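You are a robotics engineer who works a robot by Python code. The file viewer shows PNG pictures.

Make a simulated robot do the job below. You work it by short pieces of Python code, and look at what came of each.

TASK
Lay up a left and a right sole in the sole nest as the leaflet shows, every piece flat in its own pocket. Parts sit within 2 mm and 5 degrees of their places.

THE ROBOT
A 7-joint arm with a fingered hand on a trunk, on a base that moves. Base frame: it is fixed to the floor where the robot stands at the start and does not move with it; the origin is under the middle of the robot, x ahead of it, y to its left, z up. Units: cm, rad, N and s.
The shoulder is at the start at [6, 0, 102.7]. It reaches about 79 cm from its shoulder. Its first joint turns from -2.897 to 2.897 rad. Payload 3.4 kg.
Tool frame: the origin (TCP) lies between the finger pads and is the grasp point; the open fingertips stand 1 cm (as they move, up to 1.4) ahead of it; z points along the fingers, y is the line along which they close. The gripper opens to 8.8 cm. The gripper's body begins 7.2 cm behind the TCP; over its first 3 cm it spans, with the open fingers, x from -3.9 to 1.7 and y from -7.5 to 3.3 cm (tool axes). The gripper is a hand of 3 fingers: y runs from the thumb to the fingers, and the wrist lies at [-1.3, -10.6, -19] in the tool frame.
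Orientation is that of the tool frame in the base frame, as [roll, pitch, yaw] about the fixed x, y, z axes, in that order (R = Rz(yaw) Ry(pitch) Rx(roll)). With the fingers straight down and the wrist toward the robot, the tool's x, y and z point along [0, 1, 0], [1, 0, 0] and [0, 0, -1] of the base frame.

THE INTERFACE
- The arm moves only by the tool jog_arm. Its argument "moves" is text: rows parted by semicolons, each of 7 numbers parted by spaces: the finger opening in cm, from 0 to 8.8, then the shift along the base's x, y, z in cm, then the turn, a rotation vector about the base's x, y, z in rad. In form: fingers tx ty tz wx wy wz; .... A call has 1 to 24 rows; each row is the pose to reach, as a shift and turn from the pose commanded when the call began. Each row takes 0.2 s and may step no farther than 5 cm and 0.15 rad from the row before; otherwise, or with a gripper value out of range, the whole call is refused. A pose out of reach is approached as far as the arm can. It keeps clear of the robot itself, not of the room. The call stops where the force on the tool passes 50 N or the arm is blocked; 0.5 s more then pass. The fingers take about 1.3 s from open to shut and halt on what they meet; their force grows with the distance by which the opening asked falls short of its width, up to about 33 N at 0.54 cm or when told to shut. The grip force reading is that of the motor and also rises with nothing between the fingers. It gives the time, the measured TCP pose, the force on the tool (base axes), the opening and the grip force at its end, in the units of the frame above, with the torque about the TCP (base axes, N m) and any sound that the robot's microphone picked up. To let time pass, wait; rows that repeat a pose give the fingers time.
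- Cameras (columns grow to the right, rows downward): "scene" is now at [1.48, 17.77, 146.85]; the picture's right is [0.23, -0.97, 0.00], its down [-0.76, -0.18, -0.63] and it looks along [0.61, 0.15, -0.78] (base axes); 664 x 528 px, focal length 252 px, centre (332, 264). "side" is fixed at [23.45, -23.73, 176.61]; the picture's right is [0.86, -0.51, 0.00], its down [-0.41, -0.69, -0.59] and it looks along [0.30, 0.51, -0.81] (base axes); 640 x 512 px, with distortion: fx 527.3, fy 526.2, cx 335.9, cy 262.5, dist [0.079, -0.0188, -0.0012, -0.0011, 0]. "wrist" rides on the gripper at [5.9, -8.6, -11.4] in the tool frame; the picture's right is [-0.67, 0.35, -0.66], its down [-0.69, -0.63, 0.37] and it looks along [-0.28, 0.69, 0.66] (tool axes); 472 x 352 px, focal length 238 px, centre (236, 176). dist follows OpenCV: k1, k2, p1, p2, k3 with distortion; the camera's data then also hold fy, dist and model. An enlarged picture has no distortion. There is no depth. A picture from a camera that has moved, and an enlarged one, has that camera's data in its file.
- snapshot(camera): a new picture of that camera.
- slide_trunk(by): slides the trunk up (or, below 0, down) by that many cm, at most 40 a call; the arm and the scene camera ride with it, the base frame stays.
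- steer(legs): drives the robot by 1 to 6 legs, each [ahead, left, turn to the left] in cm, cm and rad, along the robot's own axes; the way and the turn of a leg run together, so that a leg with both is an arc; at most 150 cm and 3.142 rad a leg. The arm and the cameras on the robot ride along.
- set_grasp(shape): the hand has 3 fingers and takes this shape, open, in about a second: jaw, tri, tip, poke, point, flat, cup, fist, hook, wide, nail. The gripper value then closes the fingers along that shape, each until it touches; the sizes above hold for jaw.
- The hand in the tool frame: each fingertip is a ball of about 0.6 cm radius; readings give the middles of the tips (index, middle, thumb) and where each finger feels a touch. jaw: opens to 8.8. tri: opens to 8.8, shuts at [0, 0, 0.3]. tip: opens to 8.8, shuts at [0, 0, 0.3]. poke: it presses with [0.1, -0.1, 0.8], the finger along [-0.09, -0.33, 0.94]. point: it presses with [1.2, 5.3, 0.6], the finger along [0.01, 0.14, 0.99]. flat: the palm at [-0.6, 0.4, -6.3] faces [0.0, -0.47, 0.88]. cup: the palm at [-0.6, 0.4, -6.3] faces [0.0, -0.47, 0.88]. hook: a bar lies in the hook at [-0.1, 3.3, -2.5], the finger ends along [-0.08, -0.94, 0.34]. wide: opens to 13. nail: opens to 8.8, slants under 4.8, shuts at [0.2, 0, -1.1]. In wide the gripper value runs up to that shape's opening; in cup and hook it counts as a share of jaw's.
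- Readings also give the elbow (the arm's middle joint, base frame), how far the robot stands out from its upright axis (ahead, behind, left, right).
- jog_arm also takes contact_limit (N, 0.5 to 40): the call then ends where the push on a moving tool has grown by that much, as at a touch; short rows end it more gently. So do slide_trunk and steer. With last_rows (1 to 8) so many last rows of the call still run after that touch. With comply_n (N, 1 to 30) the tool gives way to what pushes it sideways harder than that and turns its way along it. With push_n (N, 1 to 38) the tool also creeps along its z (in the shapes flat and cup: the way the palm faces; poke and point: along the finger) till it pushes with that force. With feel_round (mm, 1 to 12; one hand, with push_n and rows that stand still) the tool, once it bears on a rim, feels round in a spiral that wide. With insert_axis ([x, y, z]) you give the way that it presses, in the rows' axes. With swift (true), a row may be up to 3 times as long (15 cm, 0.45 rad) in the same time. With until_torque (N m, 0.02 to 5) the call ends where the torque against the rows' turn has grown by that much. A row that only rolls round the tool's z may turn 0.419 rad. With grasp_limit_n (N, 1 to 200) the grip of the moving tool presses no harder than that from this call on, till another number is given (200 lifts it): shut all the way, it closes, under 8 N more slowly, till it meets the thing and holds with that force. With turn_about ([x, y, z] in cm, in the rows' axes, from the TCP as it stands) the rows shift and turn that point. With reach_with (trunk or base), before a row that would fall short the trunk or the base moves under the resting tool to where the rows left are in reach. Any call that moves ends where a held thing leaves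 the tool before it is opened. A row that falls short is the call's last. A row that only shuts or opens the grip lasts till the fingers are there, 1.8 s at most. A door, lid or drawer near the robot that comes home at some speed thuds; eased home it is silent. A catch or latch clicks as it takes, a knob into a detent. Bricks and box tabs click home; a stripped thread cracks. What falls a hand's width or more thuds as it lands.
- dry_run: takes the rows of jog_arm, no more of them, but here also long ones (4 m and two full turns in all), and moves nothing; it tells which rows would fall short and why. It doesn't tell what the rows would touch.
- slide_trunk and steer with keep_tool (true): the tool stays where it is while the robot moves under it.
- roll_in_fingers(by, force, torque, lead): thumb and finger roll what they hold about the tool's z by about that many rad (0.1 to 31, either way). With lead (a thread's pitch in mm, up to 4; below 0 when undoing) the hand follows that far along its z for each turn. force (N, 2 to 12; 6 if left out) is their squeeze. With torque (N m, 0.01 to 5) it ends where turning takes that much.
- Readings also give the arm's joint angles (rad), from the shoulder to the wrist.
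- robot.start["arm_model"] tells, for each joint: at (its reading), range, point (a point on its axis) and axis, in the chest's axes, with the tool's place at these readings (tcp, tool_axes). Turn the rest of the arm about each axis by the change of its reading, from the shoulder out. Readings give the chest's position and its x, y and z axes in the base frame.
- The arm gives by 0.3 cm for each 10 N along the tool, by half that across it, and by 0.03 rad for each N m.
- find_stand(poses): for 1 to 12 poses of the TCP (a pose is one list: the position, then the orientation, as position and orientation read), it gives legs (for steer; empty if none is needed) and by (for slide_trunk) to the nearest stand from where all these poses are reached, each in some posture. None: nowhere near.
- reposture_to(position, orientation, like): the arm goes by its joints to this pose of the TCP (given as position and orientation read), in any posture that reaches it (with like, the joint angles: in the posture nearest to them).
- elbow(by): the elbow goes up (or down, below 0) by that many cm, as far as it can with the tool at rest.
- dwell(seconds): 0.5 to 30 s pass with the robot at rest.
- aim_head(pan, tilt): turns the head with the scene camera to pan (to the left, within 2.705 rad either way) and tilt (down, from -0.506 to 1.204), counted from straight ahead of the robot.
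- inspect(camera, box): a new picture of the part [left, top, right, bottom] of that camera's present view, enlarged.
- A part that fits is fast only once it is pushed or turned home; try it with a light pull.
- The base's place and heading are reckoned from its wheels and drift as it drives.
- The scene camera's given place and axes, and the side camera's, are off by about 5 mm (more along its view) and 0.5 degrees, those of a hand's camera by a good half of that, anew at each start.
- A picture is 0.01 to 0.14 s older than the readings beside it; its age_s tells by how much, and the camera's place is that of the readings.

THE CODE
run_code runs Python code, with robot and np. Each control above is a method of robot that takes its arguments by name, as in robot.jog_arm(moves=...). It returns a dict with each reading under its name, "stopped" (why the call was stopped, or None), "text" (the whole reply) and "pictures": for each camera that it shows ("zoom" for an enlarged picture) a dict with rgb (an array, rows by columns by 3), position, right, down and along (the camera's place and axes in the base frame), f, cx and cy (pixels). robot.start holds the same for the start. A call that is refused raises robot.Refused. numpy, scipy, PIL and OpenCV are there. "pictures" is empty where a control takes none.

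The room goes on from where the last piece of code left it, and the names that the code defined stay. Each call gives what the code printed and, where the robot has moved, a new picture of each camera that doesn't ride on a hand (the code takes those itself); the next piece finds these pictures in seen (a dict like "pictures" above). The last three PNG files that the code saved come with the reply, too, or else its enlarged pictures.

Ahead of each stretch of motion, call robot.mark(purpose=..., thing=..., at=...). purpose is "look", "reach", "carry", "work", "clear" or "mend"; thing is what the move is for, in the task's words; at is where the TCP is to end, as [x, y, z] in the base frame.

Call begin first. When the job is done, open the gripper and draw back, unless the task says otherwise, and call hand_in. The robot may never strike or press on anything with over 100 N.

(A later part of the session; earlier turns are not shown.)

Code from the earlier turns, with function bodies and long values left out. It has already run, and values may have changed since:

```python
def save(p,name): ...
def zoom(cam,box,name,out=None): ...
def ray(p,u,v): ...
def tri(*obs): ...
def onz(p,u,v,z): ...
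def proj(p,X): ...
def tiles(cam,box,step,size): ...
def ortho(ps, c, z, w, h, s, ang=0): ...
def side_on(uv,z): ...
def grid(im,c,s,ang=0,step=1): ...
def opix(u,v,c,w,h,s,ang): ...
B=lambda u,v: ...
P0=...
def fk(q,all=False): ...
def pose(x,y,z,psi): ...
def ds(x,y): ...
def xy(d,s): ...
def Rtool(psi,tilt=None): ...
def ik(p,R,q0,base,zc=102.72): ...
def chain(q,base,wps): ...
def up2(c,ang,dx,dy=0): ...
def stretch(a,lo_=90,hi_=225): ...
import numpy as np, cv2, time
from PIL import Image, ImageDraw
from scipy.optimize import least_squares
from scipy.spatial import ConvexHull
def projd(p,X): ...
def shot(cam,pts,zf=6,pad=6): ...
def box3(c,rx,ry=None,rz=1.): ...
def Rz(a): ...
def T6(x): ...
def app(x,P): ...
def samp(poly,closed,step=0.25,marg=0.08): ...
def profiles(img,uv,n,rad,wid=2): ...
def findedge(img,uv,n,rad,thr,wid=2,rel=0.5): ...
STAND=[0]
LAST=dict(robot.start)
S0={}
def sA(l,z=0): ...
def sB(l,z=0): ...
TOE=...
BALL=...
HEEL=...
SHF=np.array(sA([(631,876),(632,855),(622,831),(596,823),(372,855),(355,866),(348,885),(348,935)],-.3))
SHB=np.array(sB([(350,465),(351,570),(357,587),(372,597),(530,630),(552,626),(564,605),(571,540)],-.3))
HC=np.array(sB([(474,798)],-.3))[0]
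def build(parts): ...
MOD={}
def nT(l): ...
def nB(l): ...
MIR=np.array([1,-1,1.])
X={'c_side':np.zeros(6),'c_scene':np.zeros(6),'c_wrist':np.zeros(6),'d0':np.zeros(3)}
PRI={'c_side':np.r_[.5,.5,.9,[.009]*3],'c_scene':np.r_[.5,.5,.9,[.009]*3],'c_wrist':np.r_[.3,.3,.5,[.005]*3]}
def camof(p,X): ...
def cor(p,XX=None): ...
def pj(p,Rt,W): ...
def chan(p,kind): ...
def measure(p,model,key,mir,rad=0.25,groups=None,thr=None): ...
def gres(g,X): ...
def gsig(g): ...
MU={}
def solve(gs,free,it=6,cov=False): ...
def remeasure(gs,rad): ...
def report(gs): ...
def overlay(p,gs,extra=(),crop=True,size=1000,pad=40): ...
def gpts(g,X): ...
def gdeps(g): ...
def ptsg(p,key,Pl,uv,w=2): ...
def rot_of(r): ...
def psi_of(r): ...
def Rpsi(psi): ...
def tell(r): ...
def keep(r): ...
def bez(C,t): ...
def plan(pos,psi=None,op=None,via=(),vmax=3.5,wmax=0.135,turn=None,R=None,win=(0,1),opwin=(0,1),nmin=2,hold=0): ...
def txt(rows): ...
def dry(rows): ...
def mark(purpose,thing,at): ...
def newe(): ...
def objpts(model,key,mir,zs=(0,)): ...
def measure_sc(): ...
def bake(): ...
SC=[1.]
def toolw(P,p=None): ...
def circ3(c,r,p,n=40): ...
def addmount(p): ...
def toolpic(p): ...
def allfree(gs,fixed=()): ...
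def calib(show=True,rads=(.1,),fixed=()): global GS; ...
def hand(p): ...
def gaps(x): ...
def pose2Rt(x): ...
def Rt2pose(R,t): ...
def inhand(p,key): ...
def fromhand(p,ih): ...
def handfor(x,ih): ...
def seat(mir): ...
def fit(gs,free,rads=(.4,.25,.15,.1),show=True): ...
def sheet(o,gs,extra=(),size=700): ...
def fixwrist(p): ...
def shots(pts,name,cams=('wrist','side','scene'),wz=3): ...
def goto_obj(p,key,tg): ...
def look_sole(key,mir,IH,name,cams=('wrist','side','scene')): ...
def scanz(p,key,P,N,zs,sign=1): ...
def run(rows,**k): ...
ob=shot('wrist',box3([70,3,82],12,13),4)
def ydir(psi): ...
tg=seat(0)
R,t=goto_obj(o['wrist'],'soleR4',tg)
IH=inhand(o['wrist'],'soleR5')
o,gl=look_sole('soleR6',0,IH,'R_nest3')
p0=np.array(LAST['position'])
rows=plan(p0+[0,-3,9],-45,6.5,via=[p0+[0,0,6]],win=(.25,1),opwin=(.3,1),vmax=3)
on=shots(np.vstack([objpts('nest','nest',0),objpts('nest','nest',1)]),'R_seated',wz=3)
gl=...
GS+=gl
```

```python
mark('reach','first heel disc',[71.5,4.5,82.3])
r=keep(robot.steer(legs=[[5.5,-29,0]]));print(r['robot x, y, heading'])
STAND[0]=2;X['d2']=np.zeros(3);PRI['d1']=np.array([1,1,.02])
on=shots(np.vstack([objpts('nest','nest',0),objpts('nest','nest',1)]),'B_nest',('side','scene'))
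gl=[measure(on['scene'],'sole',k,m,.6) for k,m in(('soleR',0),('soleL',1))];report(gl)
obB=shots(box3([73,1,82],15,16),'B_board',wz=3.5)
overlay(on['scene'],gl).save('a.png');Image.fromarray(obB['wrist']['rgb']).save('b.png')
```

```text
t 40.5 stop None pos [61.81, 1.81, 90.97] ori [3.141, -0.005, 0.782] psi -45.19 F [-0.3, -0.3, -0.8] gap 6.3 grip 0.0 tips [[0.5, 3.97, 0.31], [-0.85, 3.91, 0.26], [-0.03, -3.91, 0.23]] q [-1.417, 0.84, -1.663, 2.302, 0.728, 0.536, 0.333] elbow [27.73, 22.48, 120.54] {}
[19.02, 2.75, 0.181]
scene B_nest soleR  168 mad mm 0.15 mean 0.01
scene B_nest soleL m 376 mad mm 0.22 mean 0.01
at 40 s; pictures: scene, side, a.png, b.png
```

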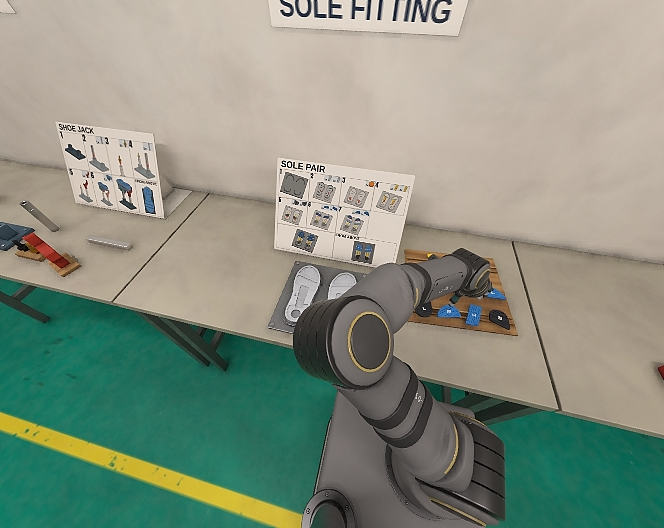

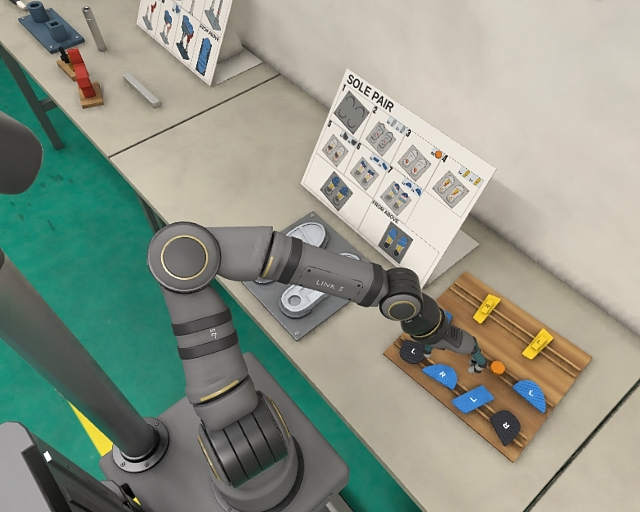

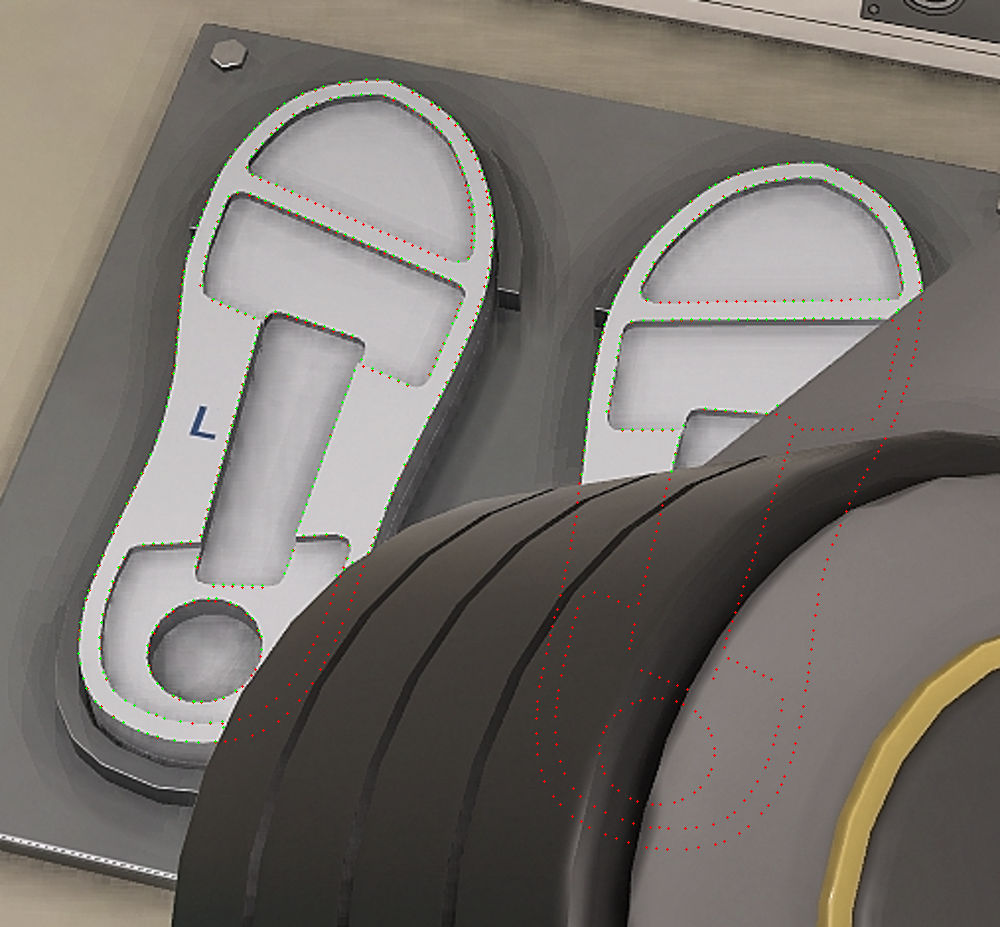

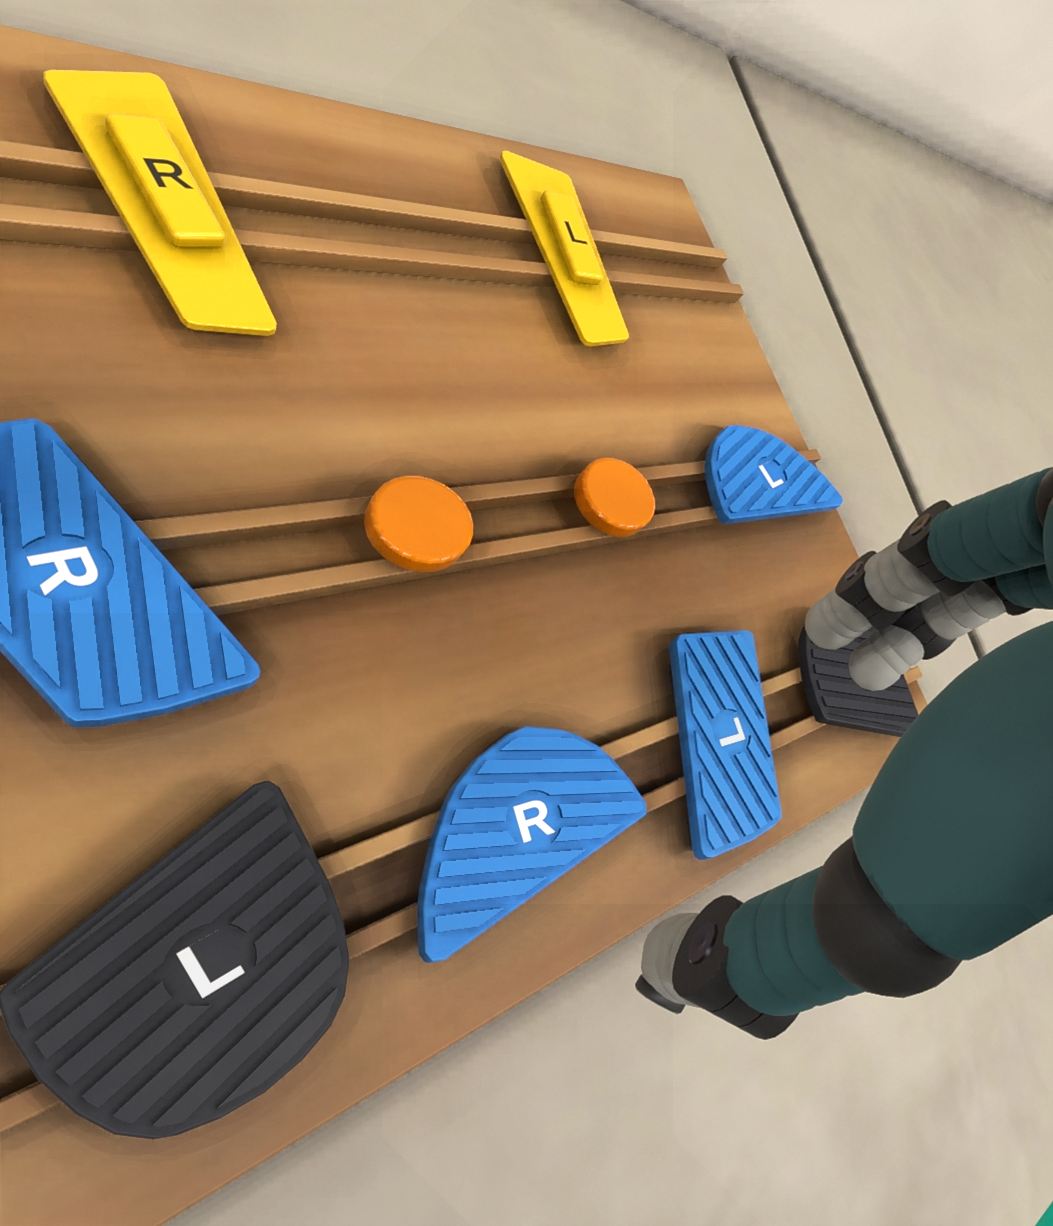

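```python
gl=fit(gl+[measure(on['side'],'sole',k,m,.2) for k,m in(('soleR',0),('soleL',1))]+[measure(on['scene'],'nest','nest',m,.15) for m in(0,1)],{on['scene']['e']:None},rads=(.2,.1),show=False);GS+=gl
calib(show=False);print({k:X[k] for k in('d0','d1','soleL','soleR','nest')},SC)
lib=r'''
def centroid(P):
    x,y=P[:,0],P[:,1];x1,y1=np.roll(x,-1),np.roll(y,-1);c=x*y1-x1*y;return np.array([((x+x1)*c).sum(),((y+y1)*c).sum()])/(3*c.sum())
def mkpiece(poly,floor):
    P=np.array(poly)[:,:2]*SC[0];P=P[ConvexHull(P).vertices];c=centroid(P);P=P-c
    t=np.roll(P,-1,0)-P;t/=np.linalg.norm(t,axis=1)[:,None];n=np.stack([t[:,1],-t[:,0]],1)
    n0=np.roll(n,1,0);bis=(n+n0)/(1+(n*n0).sum(1))[:,None]
    return dict(c=c,poly=P,n=n,h=(n*P).sum(1),bis=bis,floor=floor)
PC={'toe':mkpiece(TOE,-.32),'ball':mkpiece(BALL,-.32),'heel':mkpiece(HEEL,-.32),'shank':mkpiece(np.vstack([SHF[1:-1],SHB[1:-1]]),-.61)}
a=np.arange(32)*np.pi/16
PC['disc']=mkpiece(np.array([HC+[1.385*np.cos(t),1.385*np.sin(t),0] for t in a]),-1.08)
for k,t in dict(toe=.55,ball=.55,heel=.55,shank=.25,disc=.7).items():
    X['s_'+k]=np.array([.08,t]);MU['s_'+k]=X['s_'+k].copy();PRI['s_'+k]=np.array([.05,.1])
    X['v_'+k]=np.zeros(len(PC[k]['poly']));PRI['v_'+k]=np.full(len(PC[k]['poly']),.025)
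BEV=dict(toe=.04,ball=.04,heel=.04,shank=.04,disc=.07)
def verts(kind,mir,X):
    m=PC[kind];c,t=X['s_'+kind];b=BEV[kind];P=m['poly']-m['bis']*(c-X['v_'+kind])[:,None]
    rings=[(0,b),(b,0),(t-b,0),(t,b)]+([(t+.08,.22)] if kind in('toe','ball','heel') else [])
    V=np.vstack([np.c_[P-m['bis']*i,np.full(len(P),z)] for z,i in rings])
    return V*MIR if mir else V
def gpts(g,X):
    if 'ab' in g:
        V=verts(g['model'],g['mir'],X);f=g['f'][:,None];return app(X[g['key']],V[g['ab'][:,0]]*(1-f)+V[g['ab'][:,1]]*f)
    if 'Pl' in g: return app(X[g['key']],g['Pl']*(X['sc'][0] if g.get('scaled') else 1))
    return app(X[g['key']],MOD[g['model']]['P'][g['idx']]*(MIR if g['mir'] else 1)*X['sc'][0])
def gdeps(g):
    p=g['p'];s={g['key'],'c_'+p['cam'],p.get('e'),'d%d'%(0 if p['cam']=='side' else p['stand'])}
    return s|({'s_'+g['model'],'v_'+g['model']} if 'ab' in g else {'sc'})
def isp(kind,c):
    R,G,B=c[...,0],c[...,1],c[...,2];S=R+G+B+1
    if kind in('toe','ball'): return ((B-R)/S>.17)&(B>G*1.17)
    if kind=='disc': return (B/S<.135)&(R>G*1.45)&(R>105)
    if kind=='shank': return (B/S<.16)&(G>R*.76)&(G>B*2.2)&(R>90)
    if kind=='heel': return (c.max(-1)<88)&(R-B<9)&(G-R<8)
def fingermask(p,uv):
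    if not p.get('tips') or not p.get('usemask'): return np.zeros(len(uv),bool)
    Rt=camof(p,X);bad=np.zeros(len(uv),bool)
    for i,t in enumerate(p['tips']):
        for dz,dy,r in[(0,0,.72),(-.6,.1,.8),(-1.3,.25,.95),(-2.1,.4,1.0),(-3,.4,1.05),(-4,.3,1.1)]:
            W=toolw(np.array([[t[0],t[1]+dy*(1 if i<2 else -.3),t[2]+dz]]),p);c=pj(p,Rt,W)[0];rr=r*p['f']/((W[0]-Rt[1])@Rt[0][:,2])
            bad|=np.linalg.norm(uv-c,axis=1)<rr
    return bad
def sil(p,kind,key,mir,rad=.3):
    V=verts(kind,mir,X);Rt=camof(p,X);W=app(X[key],V)
    if ((W-Rt[1])@Rt[0][:,2]).min()<2: return None
    U=pj(p,Rt,W);hv=ConvexHull(U).vertices;sc=p['f']/((W.mean(0)-Rt[1])@Rt[0][:,2]);ab=[];fs=[];ns=[]
    for a,b in zip(hv,np.roll(hv,-1)):
        d=U[b]-U[a];L=np.linalg.norm(d)/sc
        if L<.1: continue
        k=max(1,int(round(L/.17)));t=d/np.linalg.norm(d)
        for j in range(k): ab.append((a,b));fs.append((j+.5)/k);ns.append([t[1],-t[0]])
    g=dict(p=p,model=kind,key=key,mir=mir,ab=np.array(ab),f=np.array(fs));n=np.array(ns);uv=pj(p,Rt,gpts(g,X))
    if 'f32' not in p: p['f32']=p['rgb'].astype(np.float32)
    R_=max(3,rad*sc);k=int(round(2*max(2.5,.06*sc)))
    pr=[profiles(p['f32'][...,c],uv,n,R_+k,wid=max(1,.04*sc)) for c in range(3)];s=pr[0][0];C=np.stack([x[1] for x in pr],-1)
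    ok=np.zeros(len(uv),bool);off=np.zeros(len(uv));IN=isp(kind,np.nan_to_num(C,nan=200))
    for i in range(len(uv)):
        if np.isnan(C[i]).any(): continue
        js=[j for j in np.where(IN[i,:-1]&~IN[i,1:])[0] if abs(s[j])<=R_ and IN[i,max(0,j-k):j].all() and not IN[i,j+1:j+k+2].any()]
        if not js: continue
        j=min(js,key=lambda j:abs(s[j]));ci=C[i,j-k:j-k//2].mean(0);co=C[i,j+k//2+1:j+k+2].mean(0)
        if np.linalg.norm(ci-co)<22: continue
        y=(C[i]-co)@(ci-co)/((ci-co)@(ci-co));c=[m for m in range(j-k,j+k+1) if y[m]>=.5>y[m+1]]
        if not c: continue
        m=min(c,key=lambda m:abs(m-j));off[i]=s[m]+.5*(y[m]-.5)/(y[m]-y[m+1]);ok[i]=True
    q=uv+n*off[:,None];ok&=~fingermask(p,q)
    g.update(ab=g['ab'][ok],f=g['f'][ok],uv=q[ok],n=n[ok],sc=np.full(ok.sum(),sc));return g
def remeasure(gs,rad):
    return [sil(g['p'],g['model'],g['key'],g['mir'],rad) if 'ab' in g else measure(g['p'],g['model'],g['key'],g['mir'],rad,g['groups']) for g in gs if g is not None]
def hullpts(p,kind,key,mir):
    U=pj(p,camof(p,X),app(X[key],verts(kind,mir,X)));return U[ConvexHull(U).vertices]
def overlay(p,gs,extra=(),crop=True,size=1000,pad=40,box=None):
    im=Image.fromarray(p['rgb']);Rt=camof(p,X);A=[];Ls=[]
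    for g in [g for g in gs if g is not None and g['p'] is p]:
        if 'ab' in g: Ls.append(hullpts(p,g['model'],g['key'],g['mir']))
        else: A.append((pj(p,Rt,gpts(g,X) if 'Pl' in g else app(X[g['key']],MOD[g['model']]['P']*(MIR if g['mir'] else 1))),(255,0,0)))
        A.append((g['uv'],(0,255,0)))
    for W in extra: A.append((pj(p,Rt,np.asarray(W,float)),(255,0,255)))
    a=np.zeros(2);b=np.array(im.size)
    if crop and (A or Ls):
        al=pj(p,Rt,box) if box is not None else np.vstack([x for x,_ in A]+Ls);a=np.clip(al.min(0)-pad,0,b-20).astype(int);b=np.clip(al.max(0)+pad,20,b).astype(int)
    im=im.crop((*a,*b));s=size/max(im.size);im=im.resize((int(im.size[0]*s),int(im.size[1]*s)),Image.BICUBIC);d=ImageDraw.Draw(im)
    for L in Ls: d.line([tuple(x) for x in (np.vstack([L,L[:1]])-a)*s-.5],fill=(255,0,0),width=1)
    for uv,c in A:
        for u,v in (uv-a)*s: d.ellipse([u-1.5,v-1.5,u+.5,v+.5],fill=c)
    return im
def sheet(o,gs,extra=(),size=700,box=None):
    ims=[overlay(p,gs,extra,size=size,box=box) for p in o.values()];W=sum(i.size[0] for i in ims);H=max(i.size[1] for i in ims)
    S=Image.new('RGB',(W,H));x=0
    for i in ims: S.paste(i,(x,0));x+=i.size[0]
    return S
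'''
open('lib4.py','w').write(lib);exec(lib)
PCS={'shankR':('shank',0,19),'shankL':('shank',1,12),'ballR':('ball',0,-70),'ballL':('ball',1,100),'toeL':('toe',1,28),'toeR':('toe',0,11),'heelL':('heel',1,21),'heelR':('heel',0,189),'disc1':('disc',0,0),'disc2':('disc',0,0)}
sb=S0['side_b'];csb=cor(sb)
for k,(kind,mir,a) in PCS.items():
    uv=proj(sb,[*P0[k][0],81.6]);w=onz(csb,*uv,82.0);X[k+'0']=np.array([w[0],w[1],81.4,np.radians(a)]);PRI[k+'0']=np.array([99,99,99,.001 if kind=='disc' else 99]);MU[k+'0']=X[k+'0'].copy()
gp=[]
for k,(kind,mir,a) in PCS.items():
    gp+=fit([sil(sb,kind,k+'0',mir,.6)],{k+'0':[0,1,3]},rads=(.6,.4,.2,.1),show=False)
report(gp);overlay(sb,gp,size=1300).save('a.png')
wb=obB['wrist'];gw=[sil(wb,kind,k+'0',mir,.3) for k,(kind,mir,a) in PCS.items()];report(gw);overlay(wb,gw,size=1200).save('b.png')
```

```text
{'d0': array([-0.109,  0.295,  0.003]), 'd1': array([-0.005, -0.014, -0.003]), 'soleL': array([51.217, 43.77 , 82.834,  0.178]), 'soleR': array([53.272, 32.585, 82.848,  0.196]), 'nest': array([52.545, 38.241, 81.671,  0.184])} [np.float64(0.9912556586175651)]
Traceback (most recent call last):
  File "code41", line 103, in <module>
    gp+=fit([sil(sb,kind,k+'0',mir,.6)],{k+'0':[0,1,3]},rads=(.6,.4,.2,.1),show=False)
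        ~~~^^^^^^^^^^^^^^^^^^^^^^^^^^^^^^^^^^^^^^^^^^^^^^^^^^^^^^^^^^^^^^^^^^^^^^^^^^^
  File "code26", line 4, in fit
    gs=[g for g in remeasure(gs,rad) if g is not None];sd=solve(gs,free)
                                                          ~~~~~^^^^^^^^^
ValueError: Integers to negative integer powers are not allowed.
at 40 s; pictures: none, as the robot has not moved
```

```python
for k,(kind,mir,a) in PCS.items():
    uv=proj(sb,[*P0[k][0],81.6]);w=onz(csb,*uv,82.0);X[k+'0']=np.array([w[0],w[1],81.4,np.radians(a)]);PRI[k+'0']=np.array([99.,99,99,.001 if kind=='disc' else 99]);MU[k+'0']=X[k+'0'].copy()
gp=[]
for k,(kind,mir,a) in PCS.items():
    gp+=fit([sil(sb,kind,k+'0',mir,.6)],{k+'0':[0,1,3]},rads=(.6,.4,.2,.1),show=False)
report(gp);overlay(sb,gp,size=1300).save('a.png')
wb=obB['wrist'];gw=[sil(wb,kind,k+'0',mir,.3) for k,(kind,mir,a) in PCS.items()];report(gw);overlay(wb,gw,size=1200).save('b.png')
```

```text
side side_b shankR0  93 mad mm 0.11 mean -0.11
side side_b shankL0 m 90 mad mm 0.12 mean -0.12
side side_b ballR0  107 mad mm 0.06 mean 0.04
side side_b ballL0 m 112 mad mm 0.10 mean 0.10
side side_b toeL0 m 110 mad mm 0.15 mean 0.15
side side_b toeR0  106 mad mm 0.17 mean 0.17
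side side_b heelL0 m 94 mad mm 0.09 mean 0.08
side side_b heelR0  104 mad mm 0.11 mean 0.11
side side_b disc10  41 mad mm 0.06 mean 0.04
side side_b disc20  45 mad mm 0.06 mean 0.05
wrist B_board shankR0  75 mad mm 0.25 mean -0.22
wrist B_board shankL0 m 85 mad mm 0.26 mean -0.07
wrist B_board ballR0  78 mad mm 0.12 mean 0.09
wrist B_board ballL0 m 111 mad mm 0.67 mean -0.06
wrist B_board toeL0 m 88 mad mm 0.46 mean 0.42
wrist B_board toeR0  109 mad mm 0.53 mean 0.35
wrist B_board heelL0 m 111 mad mm 0.42 mean 0.24
wrist B_board heelR0  40 mad mm 0.40 mean 0.24
wrist B_board disc10  47 mad mm 0.18 mean -0.07
wrist B_board disc20  41 mad mm 0.17 mean -0.01
at 40 s; pictures: a.png, b.png
```

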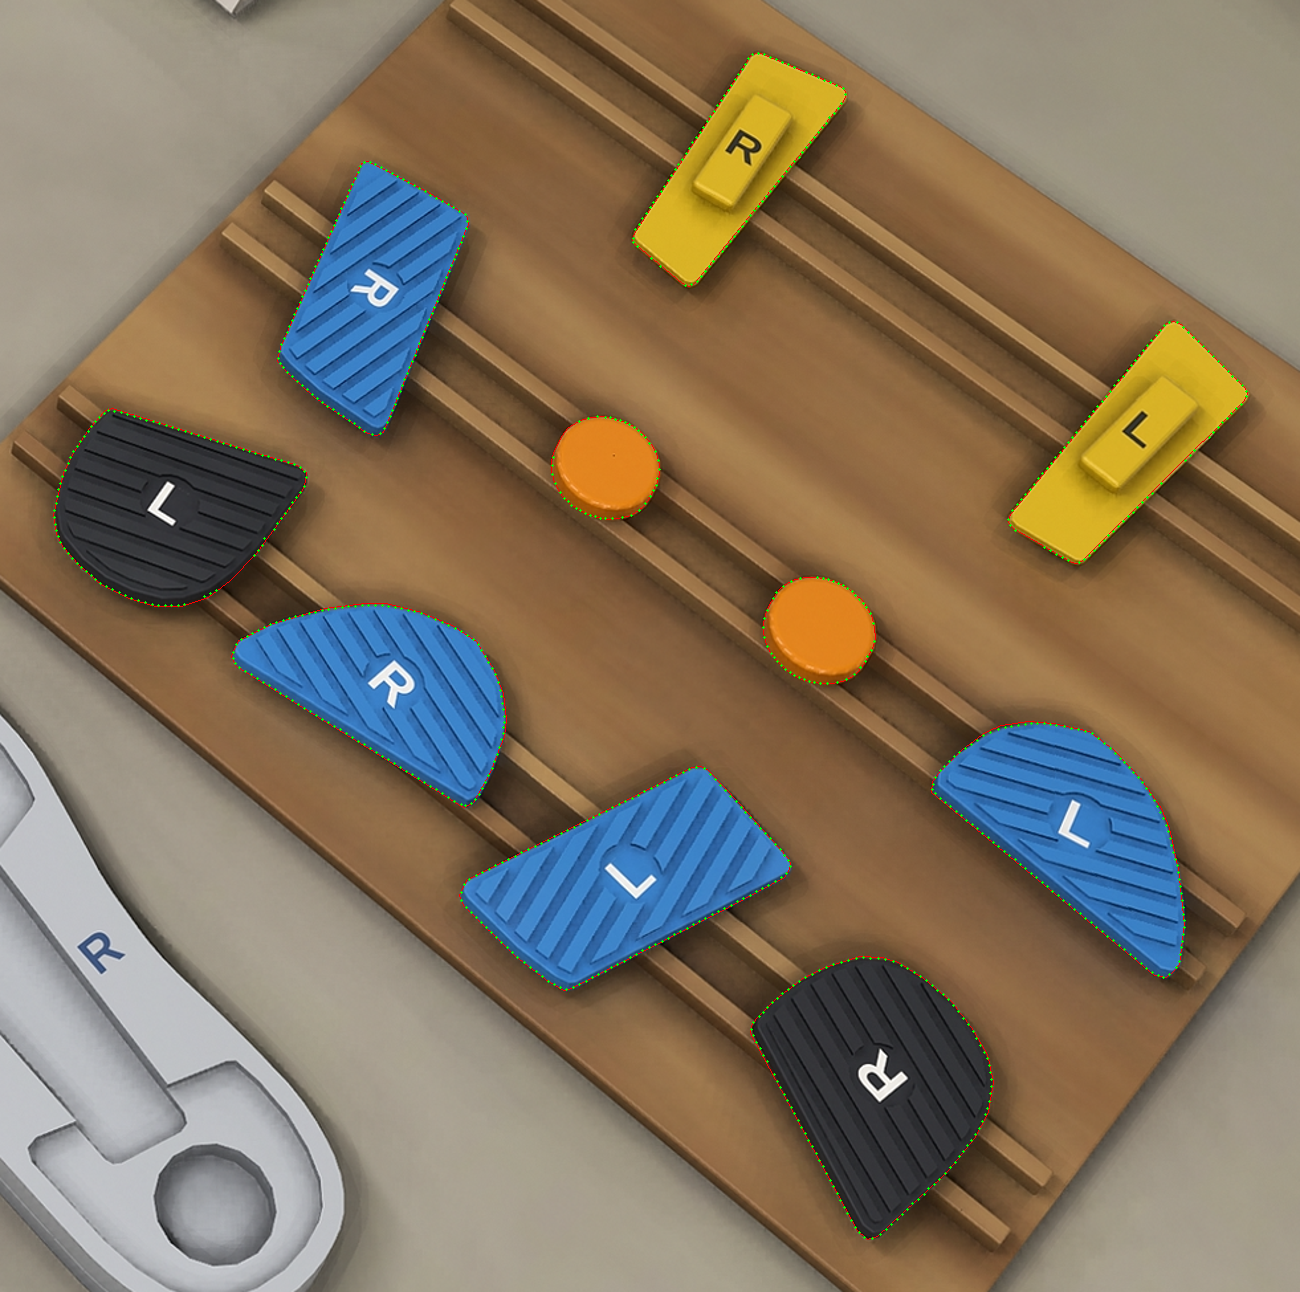

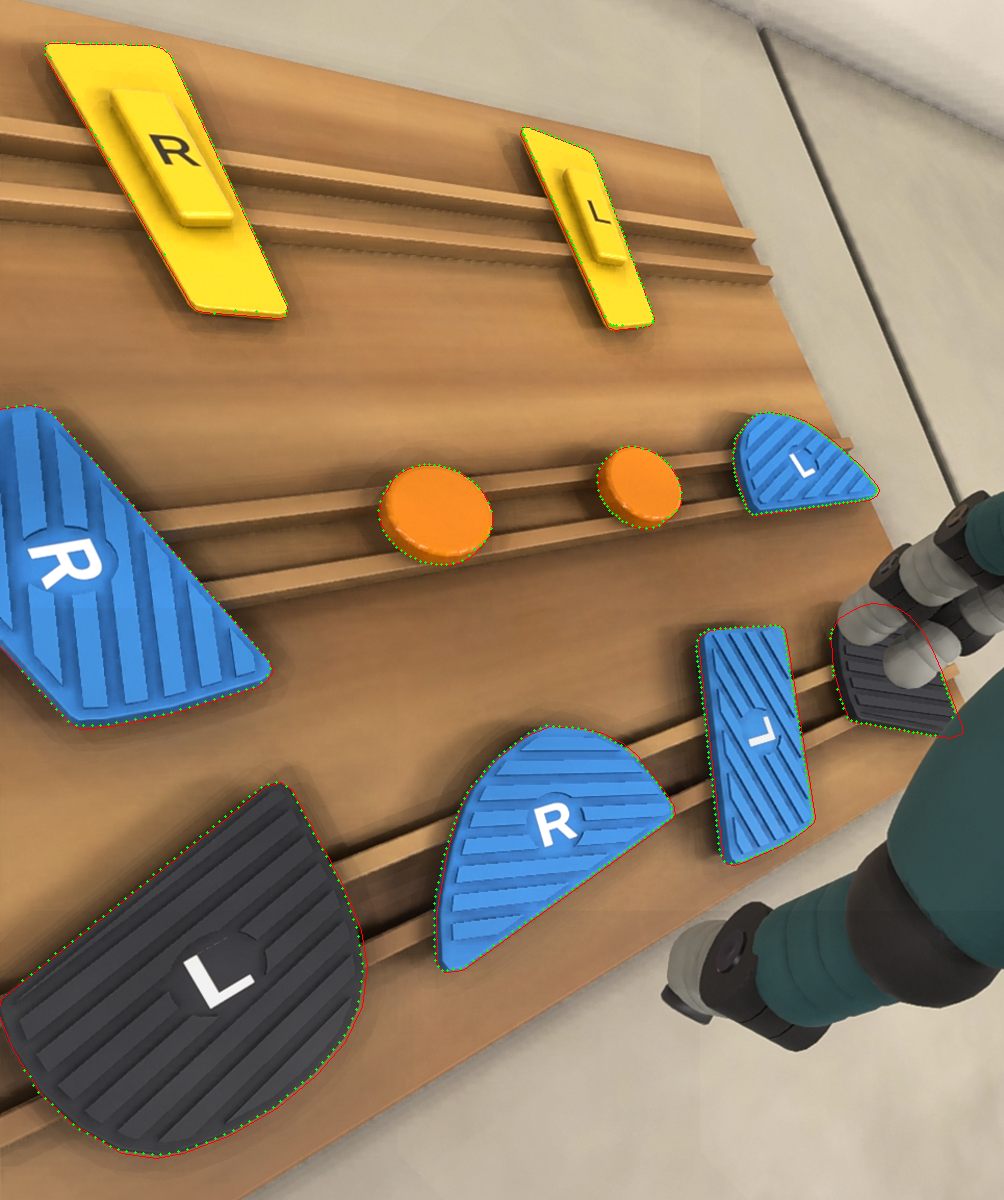

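```python
gp2=[sil(p,kind,k+'0',mir,.3) for p in(S0['scene_b'],ob,obB['scene'],obB['side']) for k,(kind,mir,a) in PCS.items()]
gp2=[g for g in gp2 if g is not None and len(g['uv'])>25]
GP=gp+gw+gp2
def freeof(gs,pref): return {k:None for k in allfree(gs) if k.startswith(pref)}
fr={k+'0':None for k in PCS};fr.update(freeof(GP,('s_',)));fr[wb['e']]=None;fr[obB['scene']['e']]=None
for rad in(.2,.12): solve(GP,fr);GP=remeasure(GP,rad)
GS+=GP;t=time.time();calib(show=False);print(time.time()-t)
for k in X:
    if k[:2] in('s_','v_','c_') or k[:-1] in PCS: print(k,X[k])
# dense refinement of the sole model
m=MOD['sole'];acc=[[] for _ in m['P']]
for g in GS:
    if g.get('model')=='sole':
        for i,r_,st in zip(g['idx'],gres(g,X)/g['sc'],g['st']):
            if abs(r_)<.08: acc[i].append(-r_)
d=np.array([np.median(a) if len(a)>2 else 0 for a in acc])
for grp in np.unique(m['G']): print(grp,d[m['G']==grp].mean().round(3),np.abs(d[m['G']==grp]).max().round(3))
m['P']=m['P']+m['N']*d[:,None]
def seatfit(kind):
    grp={'toe':['toe'],'ball':['ball'],'heel':['heel'],'shank':['shs','shf','shb'],'disc':['hole']}[kind];Q=m['P'][np.isin(m['G'],grp)][:,:2]
    pc=PC[kind];V=pc['poly']-pc['bis']*(X['s_'+kind][0]-X['v_'+kind])[:,None]
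    def gap(x):
        W=V@Rz(x[2])[:2,:2].T+x[:2];t=np.roll(W,-1,0)-W;t/=np.linalg.norm(t,axis=1)[:,None];n=np.stack([t[:,1],-t[:,0]],1)
        return (Q@n.T-(n*W).sum(1)).max(1)
    s=least_squares(lambda x:np.r_[gap(x)-x[3],x[2]*(10 if kind=='disc' else .01)],[*pc['c'],0,.08]);pc['seat']=s.x;pc['Q']=Q;print(kind,s.x,s.x[:2]-pc['c'],np.std(s.fun).round(3),'min gap',gap(s.x).min().round(3))
for kind in PC: seatfit(kind)
```

```text
17.118719577789307
c_side [ 0.243  0.193  0.164 -0.003 -0.001 -0.001]
c_scene [ 0.523 -0.216 -0.281 -0.006  0.002  0.   ]
c_wrist [ 0.201 -0.128 -0.366 -0.004 -0.004 -0.001]
s_toe [0.09  0.515]
v_toe [ 0.003 -0.001  0.024  0.017 -0.015 -0.027 -0.008 -0.004  0.018 -0.    -0.006 -0.02  -0.018  0.004  0.028  0.01  -0.008]
s_ball [0.085 0.548]
v_ball [ 0.009 -0.006  0.004  0.002 -0.012  0.003 -0.001 -0.001 -0.001  0.011 -0.01  -0.006  0.007 -0.004  0.002]
s_heel [0.085 0.512]
v_heel [-0.021  0.009  0.011  0.016  0.001 -0.006 -0.019 -0.009 -0.008 -0.     0.013  0.02   0.006 -0.012 -0.003  0.001  0.005 -0.    -0.003]
s_shank [0.048 0.101]
v_shank [-0.021  0.002 -0.015  0.035  0.013 -0.009  0.001 -0.018  0.     0.007  0.018 -0.006]
s_disc [0.081 0.691]
v_disc [-0.001 -0.001 -0.001 -0.004 -0.002  0.001  0.002  0.     0.001 -0.001 -0.003  0.002  0.002  0.003  0.004 -0.001 -0.004 -0.002 -0.    -0.002 -0.001  0.005
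 -0.001 -0.011 -0.005  0.011  0.004  0.006 -0.    -0.003  0.001 -0.001]
shankR0 [79.875  9.919 81.515  0.406]
shankL0 [83.07  -1.624 81.511  0.189]
ballR0 [69.083 11.592 81.342 -1.216]
ballL0 [64.644 -4.151 81.344  1.723]
toeL0 [74.681 -8.621 81.34   0.469]
toeR0 [62.774  2.585 81.361  0.177]
heelL0 [60.914  9.327 81.362  0.399]
heelR0 [ 66.509 -10.888  81.353   3.25 ]
disc10 [71.035  4.566 81.381  0.   ]
disc20 [72.744 -1.594 81.377 -0.   ]
ball -0.001 0.018
heel 0.0 0.027
hole -0.012 0.033
out 0.006 0.037
shb 0.007 0.029
shf -0.019 0.032
shs 0.004 0.02
toe 0.003 0.047
toe [ 7.124  0.055 -0.001  0.084] [-0.012  0.01 ] 0.004 min gap 0.073
ball [ 3.16   0.011 -0.     0.085] [0.001 0.005] 0.004 min gap 0.074
heel [-6.71   0.292 -0.     0.082] [-0.007 -0.002] 0.005 min gap 0.071
shank [-1.505  0.139 -0.     0.058] [ 0.023 -0.016] 0.014 min gap 0.014
disc [-7.382  0.168  0.     0.076] [ 0.013 -0.015] 0.004 min gap 0.069
at 40 s; pictures: none, as the robot has not moved
```

```python
lib=r'''
def isp(kind,c):
    R,G,B=c[...,0],c[...,1],c[...,2];S=R+G+B+1
    if kind in('toe','ball'): return ((B-R)/S>.17)&(B>G*1.17)
    if kind=='disc': return (B/S<.135)&(R>G*1.45)&(R>105)
    if kind=='shank': return (B/S<.145)&(G>R*.69)&(R>80)
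    if kind=='heel': return (c.max(-1)<88)&(R-B<9)&(G-R<8)
CUR={k:k+'0' for k in PCS}      # present pose key of each piece
ONBOARD=set(PCS);SIDE={}
def kindof(n): return PCS[n][0],PCS[n][1]
def solekey(mir): return 'soleL' if mir else 'soleR'
def seatp(n,mir=None,dz=0):
    kind,m=kindof(n);mir=SIDE.get(n,m) if mir is None else mir;s=-1 if mir else 1;x=PC[kind]['seat'];S=X[solekey(mir)]
    return np.r_[app(S,[x[0],s*x[1],PC[kind]['floor']+dz]),S[3]+s*x[2]]
def setmask(p,names,dil=.12):
    m=np.zeros(p['rgb'].shape[:2],np.uint8);Rt=camof(p,X)
    for n in names:
        kind,mir=kindof(n);d=(X[CUR[n]][:3]-Rt[1])@Rt[0][:,2]
        if d<5 or (kind=='disc' and n in SIDE and n!=HELD[0]): continue
        U=hullpts(p,kind,CUR[n],mir)
        if np.abs(U).max()>2e4: continue
        U=np.round(U).astype(np.int32);cv2.fillConvexPoly(m,U,1);cv2.polylines(m,[U],True,1,max(1,int(2*dil*p['f']/d)))
    p['mask']=m
HELD=[None];KC=[0]
def newkey(n,x):
    KC[0]+=1;k='%s_%d'%(n,KC[0]);X[k]=np.array(x,float);CUR[n]=k
    if PCS[n][0]=='disc': PRI[k]=np.array([99.,99,99,.001,.03,.03])[:len(x)];MU[k]=np.r_[X[k][:4],0,0][:len(x)]
    return k
def tipsw(p): R,t=hand(p);return R.apply(np.array(p['tips']))+t
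def look_board(n,name,cams=('wrist',),show=True,r=5):
    """hand pose against the pieces that lie on the board"""
    o=shots(box3(X[CUR[n]][:3],r),name,cams,wz=3.5);w=o['wrist'];w['usemask']=True;gs=[]
    for c,p in o.items():
        for k in ONBOARD:
            g=sil(p,kindof(k)[0],CUR[k],kindof(k)[1],.35)
            if g is not None and len(g['uv'])>12: gs.append(g)
    gs=fit(gs,{p['e']:None for p in o.values() if 'e' in p},rads=(.3,.15,.1),show=show)
    R,t=hand(w);print('hand',t,'reading-hand',np.array(LAST['position'])-t,'tips z above piece bottom',tipsw(w)[:,2]-X[CUR[n]][2])
    return o,gs
def move_hand(w,pos,R,op,**k):
    R0,t0=hand(w);return plan(np.array(pos)-t0+np.array(LAST['position']),R=R*R0.inv()*rot_of(LAST),op=op,**k)
def relerr(n,mir=None):
    kind,m=kindof(n);mir=SIDE.get(n,m) if mir is None else mir;x=X[CUR[n]];s=seatp(n,mir);S=X[solekey(mir)]
    d=Rz(S[3]).T@(x[:3]-s[:3]);pc=PC[kind];V=verts(kind,m,X);k=len(pc['poly']);W=(app(x,V[k:2*k])-S[:3])@Rz(S[3])
    W2=W[:,:2]*([1,-1] if mir else 1);W2=W2[ConvexHull(W2).vertices];t=np.roll(W2,-1,0)-W2;t/=np.linalg.norm(t,axis=1)[:,None];nn=np.stack([t[:,1],-t[:,0]],1)
    gap=(pc['Q']@nn.T-(nn*W2).sum(1)).max(1).min();zb=W[:,2]-BEV[kind]
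    dy=0 if kind=='disc' else (x[3]-s[3]+np.pi)%(2*np.pi)-np.pi
    print('%s vs seat: toe %.3f left %.3f up %.3f cm, yaw %.2f deg, tilt %s deg, min gap %.3f, bottom vs sole top %.2f..%.2f'%(n,*d,np.degrees(dy),np.degrees(x[4:]).round(1),gap,zb.min(),zb.max()))
    return gap
def look_nest(n,name,IH=None,x0=None,cams=('wrist','side','scene'),held=True,show=True):
    kind,m=kindof(n);mir=SIDE.get(n,m);sk=solekey(mir);c=seatp(n)[:3]
    o=shots(box3(c+[0,0,.8],5.5),name,cams,wz=4)
    key=newkey(n,fromhand(o['wrist'],IH) if IH is not None else x0)
    for p in o.values(): p['usemask']=True;setmask(p,[k for k in SIDE])
    fe={p['e']:None for p in o.values() if 'e' in p}
    gs=[measure(p,'sole',solekey(q),q,.25) for p in o.values() for q in(0,1)];gs=[g for g in gs if g is not None and len(g['uv'])>25]
    gs=fit(gs,fe,rads=(.25,.15,.08),show=False)
    if IH is not None: X[key]=fromhand(o['wrist'],IH)
    if kind!='disc': PRI[key]=np.array([99.,99,.1,99,.04,.04]);MU[key]=X[key].copy()
    else: PRI[key][2]=.1;MU[key][2]=X[key][2]
    gp=[sil(p,kind,key,m,.3) for p in o.values()];gp=[g for g in gp if g is not None and len(g['uv'])>6]
    gp=fit(gp,{key:None},rads=(.3,.2,.12),show=False)
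    for p in o.values(): setmask(p,[k for k in SIDE])
    PRI[sk]=np.array([.02,.02,.01,.003]);MU[sk]=X[sk].copy();old=X[sk].copy()
    gs=fit(gs+gp,{key:None,sk:[0,1,3],**fe},rads=(.1,.07),show=show);del PRI[sk]
    print('sole moved',X[sk]-old)
    if 'wrist' in o: print('tips z vs sole top',tipsw(o['wrist'])[:,2]-X[sk][2],'tips z above piece bottom',tipsw(o['wrist'])[:,2]-X[key][2])
    relerr(n);sheet(o,gs,size=620,box=box3(c+[0,0,.5],3.6 if kind!='disc' else 2.6,rz=.5)).save('a.png')
    return o,gs
'''
open('lib5.py','w').write(lib);exec(lib)
X['s_shank']=np.array([.08,.27]);X['v_shank'][:]=0
for k in('shankL0','shankR0'): X[k][2]=81.36
sg=[g for g in GS if g.get('model')=='shank'];GS=[g for g in GS if g.get('model')!='shank']
sg=fit(sg,{'shankL0':None,'shankR0':None,'s_shank':None,'v_shank':None},rads=(.15,.1,.08));GS+=sg;seatfit('shank')
def xdir(psi): return ydir(psi+90)
n='disc1';psi=20;gp_=X[CUR[n]][:3]+0.15*xdir(psi)+[0,0,.75+.3]
mark('reach','first heel disc',gp_)
p0=np.array(LAST['position']);t=gp_+[0,0,1.6]
rows=plan(t,psi,3.9,via=[t+[0,0,5]],win=(0,.9),opwin=(0,.7),vmax=2.5);dry(rows);r=run(rows)
o,gs=look_board(n,'d1_hover',('wrist','side'));sheet(o,gs,[tipsw(o['wrist'])],size=800,box=box3(X[CUR[n]][:3],4)).save('a.png')
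```

```text
side side_b shankR0  64 mad mm 0.06 mean 0.04
side side_b shankL0 m 74 mad mm 0.04 mean -0.02
wrist B_board shankR0  87 mad mm 0.07 mean -0.05
wrist B_board shankL0 m 96 mad mm 0.15 mean -0.14
scene scene_b shankR0  59 mad mm 0.15 mean 0.09
scene scene_b shankL0 m 59 mad mm 0.19 mean 0.15
wrist board_A shankR0  63 mad mm 0.13 mean 0.02
wrist board_A shankL0 m 60 mad mm 0.18 mean 0.13
side B_board shankR0  72 mad mm 0.05 mean 0.03
side B_board shankL0 m 74 mad mm 0.03 mean 0.01
shankL0 [83.111 -1.606 81.314  0.188] [0.013 0.011 0.009 0.003]
shankR0 [79.897  9.933 81.34   0.405] [0.014 0.011 0.01  0.003]
s_shank [0.074 0.266] [0.008 0.012]
v_shank [-0.006  0.021 -0.003 -0.005 -0.    -0.001  0.019 -0.006 -0.009 -0.006  0.004 -0.005] [0.016 0.017 0.018 0.016 0.016 0.019 0.018 0.019 0.02  0.016 0.016 0.018]
shank [-1.505  0.14  -0.     0.077] [ 0.023 -0.016] 0.002 min gap 0.072
every row is in reach
fingertips at the last pose, as now bent (base frame): [[74.5, 6.5, 83.7], [75.0, 5.2, 83.7], [67.4, 3.4, 83.8]]
t 43.3 stop None pos [71.02, 4.56, 84.05] ori [-3.139, 0.003, 1.923] psi 20.18 F [-0.6, 0.8, -0.6] gap 4.01 grip 0.1 tips [[0.55, 2.41, 0.25], [-0.9, 2.59, 0.31], [-0.02, -2.55, 0.2]] q [0.223, 0.449, -0.063, 1.998, 1.244, 0.298, -1.583] elbow [39.23, 2.78, 124.8] {}
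   track [ 0.036 -0.147  0.019] [-0.004  0.001  0.003] dq [ 1.64  -0.391  1.6   -0.304  0.516 -0.238 -1.916]
wrist d1_hover disc10  30 mad mm 0.05 mean -0.04
wrist d1_hover toeR0  32 mad mm 0.10 mean -0.02
wrist d1_hover disc20  24 mad mm 0.04 mean -0.01
wrist d1_hover ballR0  65 mad mm 0.07 mean -0.07
wrist d1_hover shankR0  30 mad mm 0.05 mean -0.05
side d1_hover toeL0 m 24 mad mm 0.06 mean -0.03
side d1_hover ballL0 m 29 mad mm 0.04 mean -0.03
side d1_hover toeR0  104 mad mm 0.05 mean -0.00
side d1_hover disc20  45 mad mm 0.04 mean -0.02
side d1_hover heelL0 m 40 mad mm 0.04 mean -0.02
e34 [-0.035  0.019  0.004  0.     0.     0.   ] [0.005 0.004 0.01  0.001 0.001 0.001]
hand [71.022  4.537 84.067] reading-hand [-0.002  0.023 -0.017] tips z above piece bottom [2.425 2.368 2.495]
at 43 s; pictures: scene, side, a.png
```

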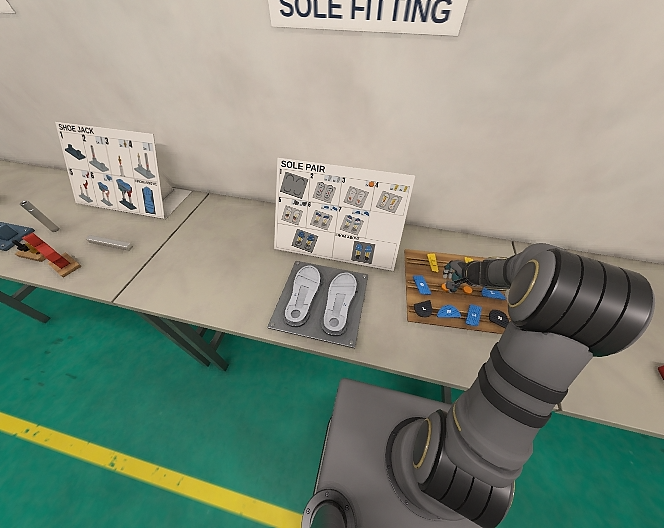

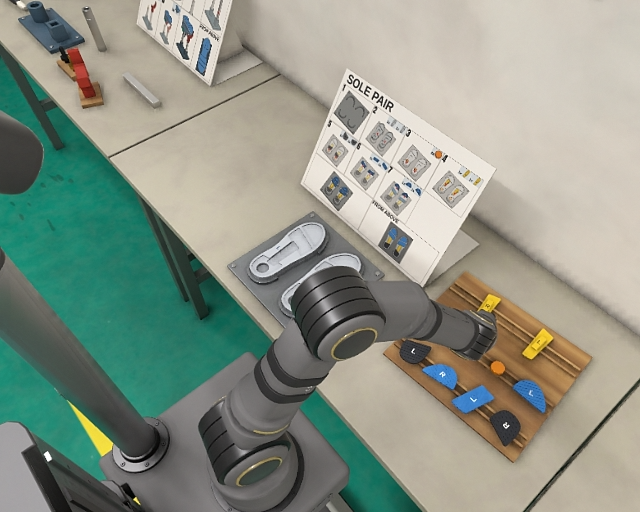

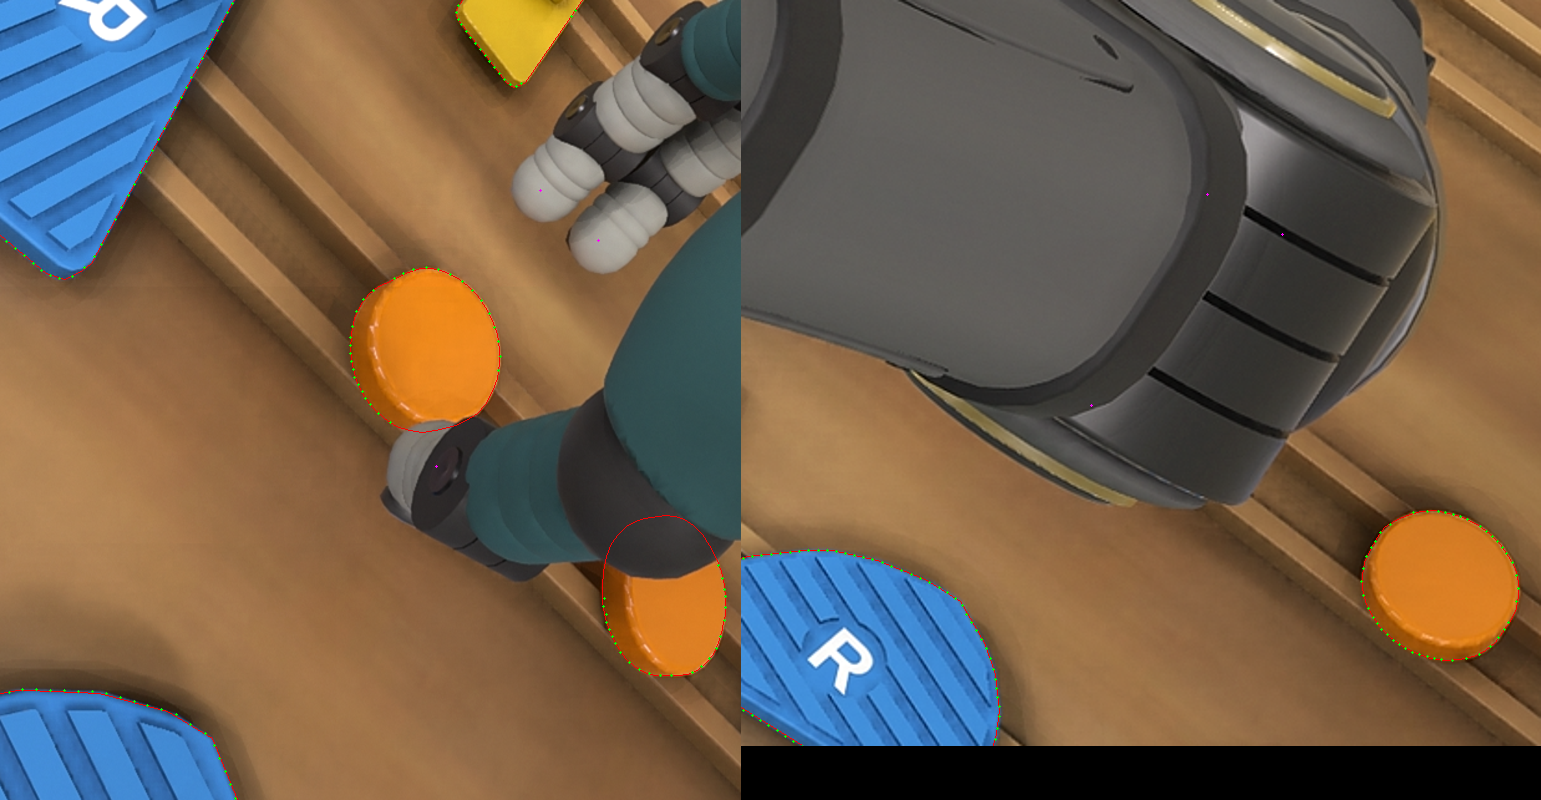

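```python
GS+=gs
on=shots(np.vstack([objpts('nest','nest',0),objpts('nest','nest',1)]),'B_nest2',('scene',))
GS+=fit([measure(on['scene'],'sole',solekey(m),m,.2) for m in(0,1)]+[measure(on['scene'],'nest','nest',m,.15) for m in(0,1)],{on['scene']['e']:None},rads=(.15,.1),show=False)
gp_[2]=X[CUR[n]][2]+.72+.27
r=run(move_hand(o['wrist'],gp_,Rpsi(psi),3.5,vmax=1.,nmin=3))
r=run([[0,0,0,0,0,0,0]]*2,grasp_limit_n=4)
def look_grip(n,name,IH=None,cams=('wrist',)):
    kind,m=kindof(n);o=shots(box3(X[CUR[n]][:3],5),name,cams,wz=4);w=o['wrist'];w['usemask']=True;ONBOARD.discard(n);HELD[0]=n
    gs=[sil(w,kindof(k)[0],CUR[k],kindof(k)[1],.3) for k in ONBOARD];gs=[g for g in gs if g is not None and len(g['uv'])>12]
    if gs: gs=fit(gs,{w['e']:None},rads=(.3,.15,.1),show=False)
    old=X[CUR[n]].copy();key=newkey(n,np.r_[old[:4],0,0])
    PRI[key]=np.array([99.,99,.02,.001 if kind=='disc' else 99,.01,.01]);MU[key]=X[key].copy()
    gp=fit([sil(p,kind,key,m,.4) for p in o.values()],{key:None},rads=(.4,.3,.15,.1),show=False)
    gs=fit(gs+gp,{key:None,w['e']:None},rads=(.1,))
    IH=inhand(w,key);print('moved',X[key][:4]-old[:4],'in hand',IH[1],'tips z above piece bottom',tipsw(w)[:,2]-X[key][2])
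    sheet(o,gs,[tipsw(w)],size=800,box=box3(X[key][:3],3.5)).save('a.png');return o,gs,IH
o,gs,IH=look_grip(n,'d1_grip')
```

```text
t 44.5 stop None pos [70.93, 4.71, 82.25] ori [3.138, -0.005, 1.925] psi 20.29 F [0.1, 0.5, 0.1] gap 3.6 grip 0.2 tips [[0.5, 2.39, 0.33], [-0.9, 2.46, 0.28], [0.01, -2.4, 0.19]] q [0.269, 0.499, -0.017, 2.0, 1.415, 0.281, -1.77] elbow [39.89, 2.27, 124.35] {}
   track [-0.052 -0.02  -0.104] [ 0.006 -0.001  0.005] dq [ 0.046  0.05   0.046  0.002  0.171 -0.017 -0.187]
t 45.9 stop None pos [70.93, 4.71, 82.29] ori [3.136, -0.005, 1.925] psi 20.29 F [0.3, -0.4, 0.3] gap 2.1 grip 3.4 tips [[0.43, 1.7, 0.44], [-0.78, 1.79, 0.34], [0.06, -1.71, 0.27]] q [0.269, 0.497, -0.017, 2.0, 1.415, 0.281, -1.77] elbow [39.89, 2.27, 124.35] {'touch': [[0.35, 1.25, 0.45], [-0.69, 1.19, 0.3], [-0.02, -1.27, 0.36]]}
   track [0.   0.   0.04] [ 0.001 -0.002 -0.   ] dq [ 0.    -0.002  0.     0.     0.     0.     0.   ]
wrist d1_grip toeR0  28 mad mm 0.10 mean -0.02
wrist d1_grip disc20  42 mad mm 0.07 mean 0.00
wrist d1_grip ballR0  59 mad mm 0.06 mean -0.06
wrist d1_grip shankR0  31 mad mm 0.05 mean -0.05
wrist d1_grip disc1_1  14 mad mm 0.04 mean -0.02
disc1_1 [71.132  4.601 81.381  0.    -0.001  0.   ] [0.024 0.014 0.02  0.001 0.01  0.01 ]
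e36 [-0.004 -0.018  0.01   0.001  0.    -0.001] [0.005 0.004 0.009 0.001 0.001 0.001]
moved [ 0.096  0.035 -0.     0.   ] in hand [-0.075  0.103  0.903] tips z above piece bottom [0.473 0.566 0.626]
at 46 s; pictures: scene, side, a.png
```

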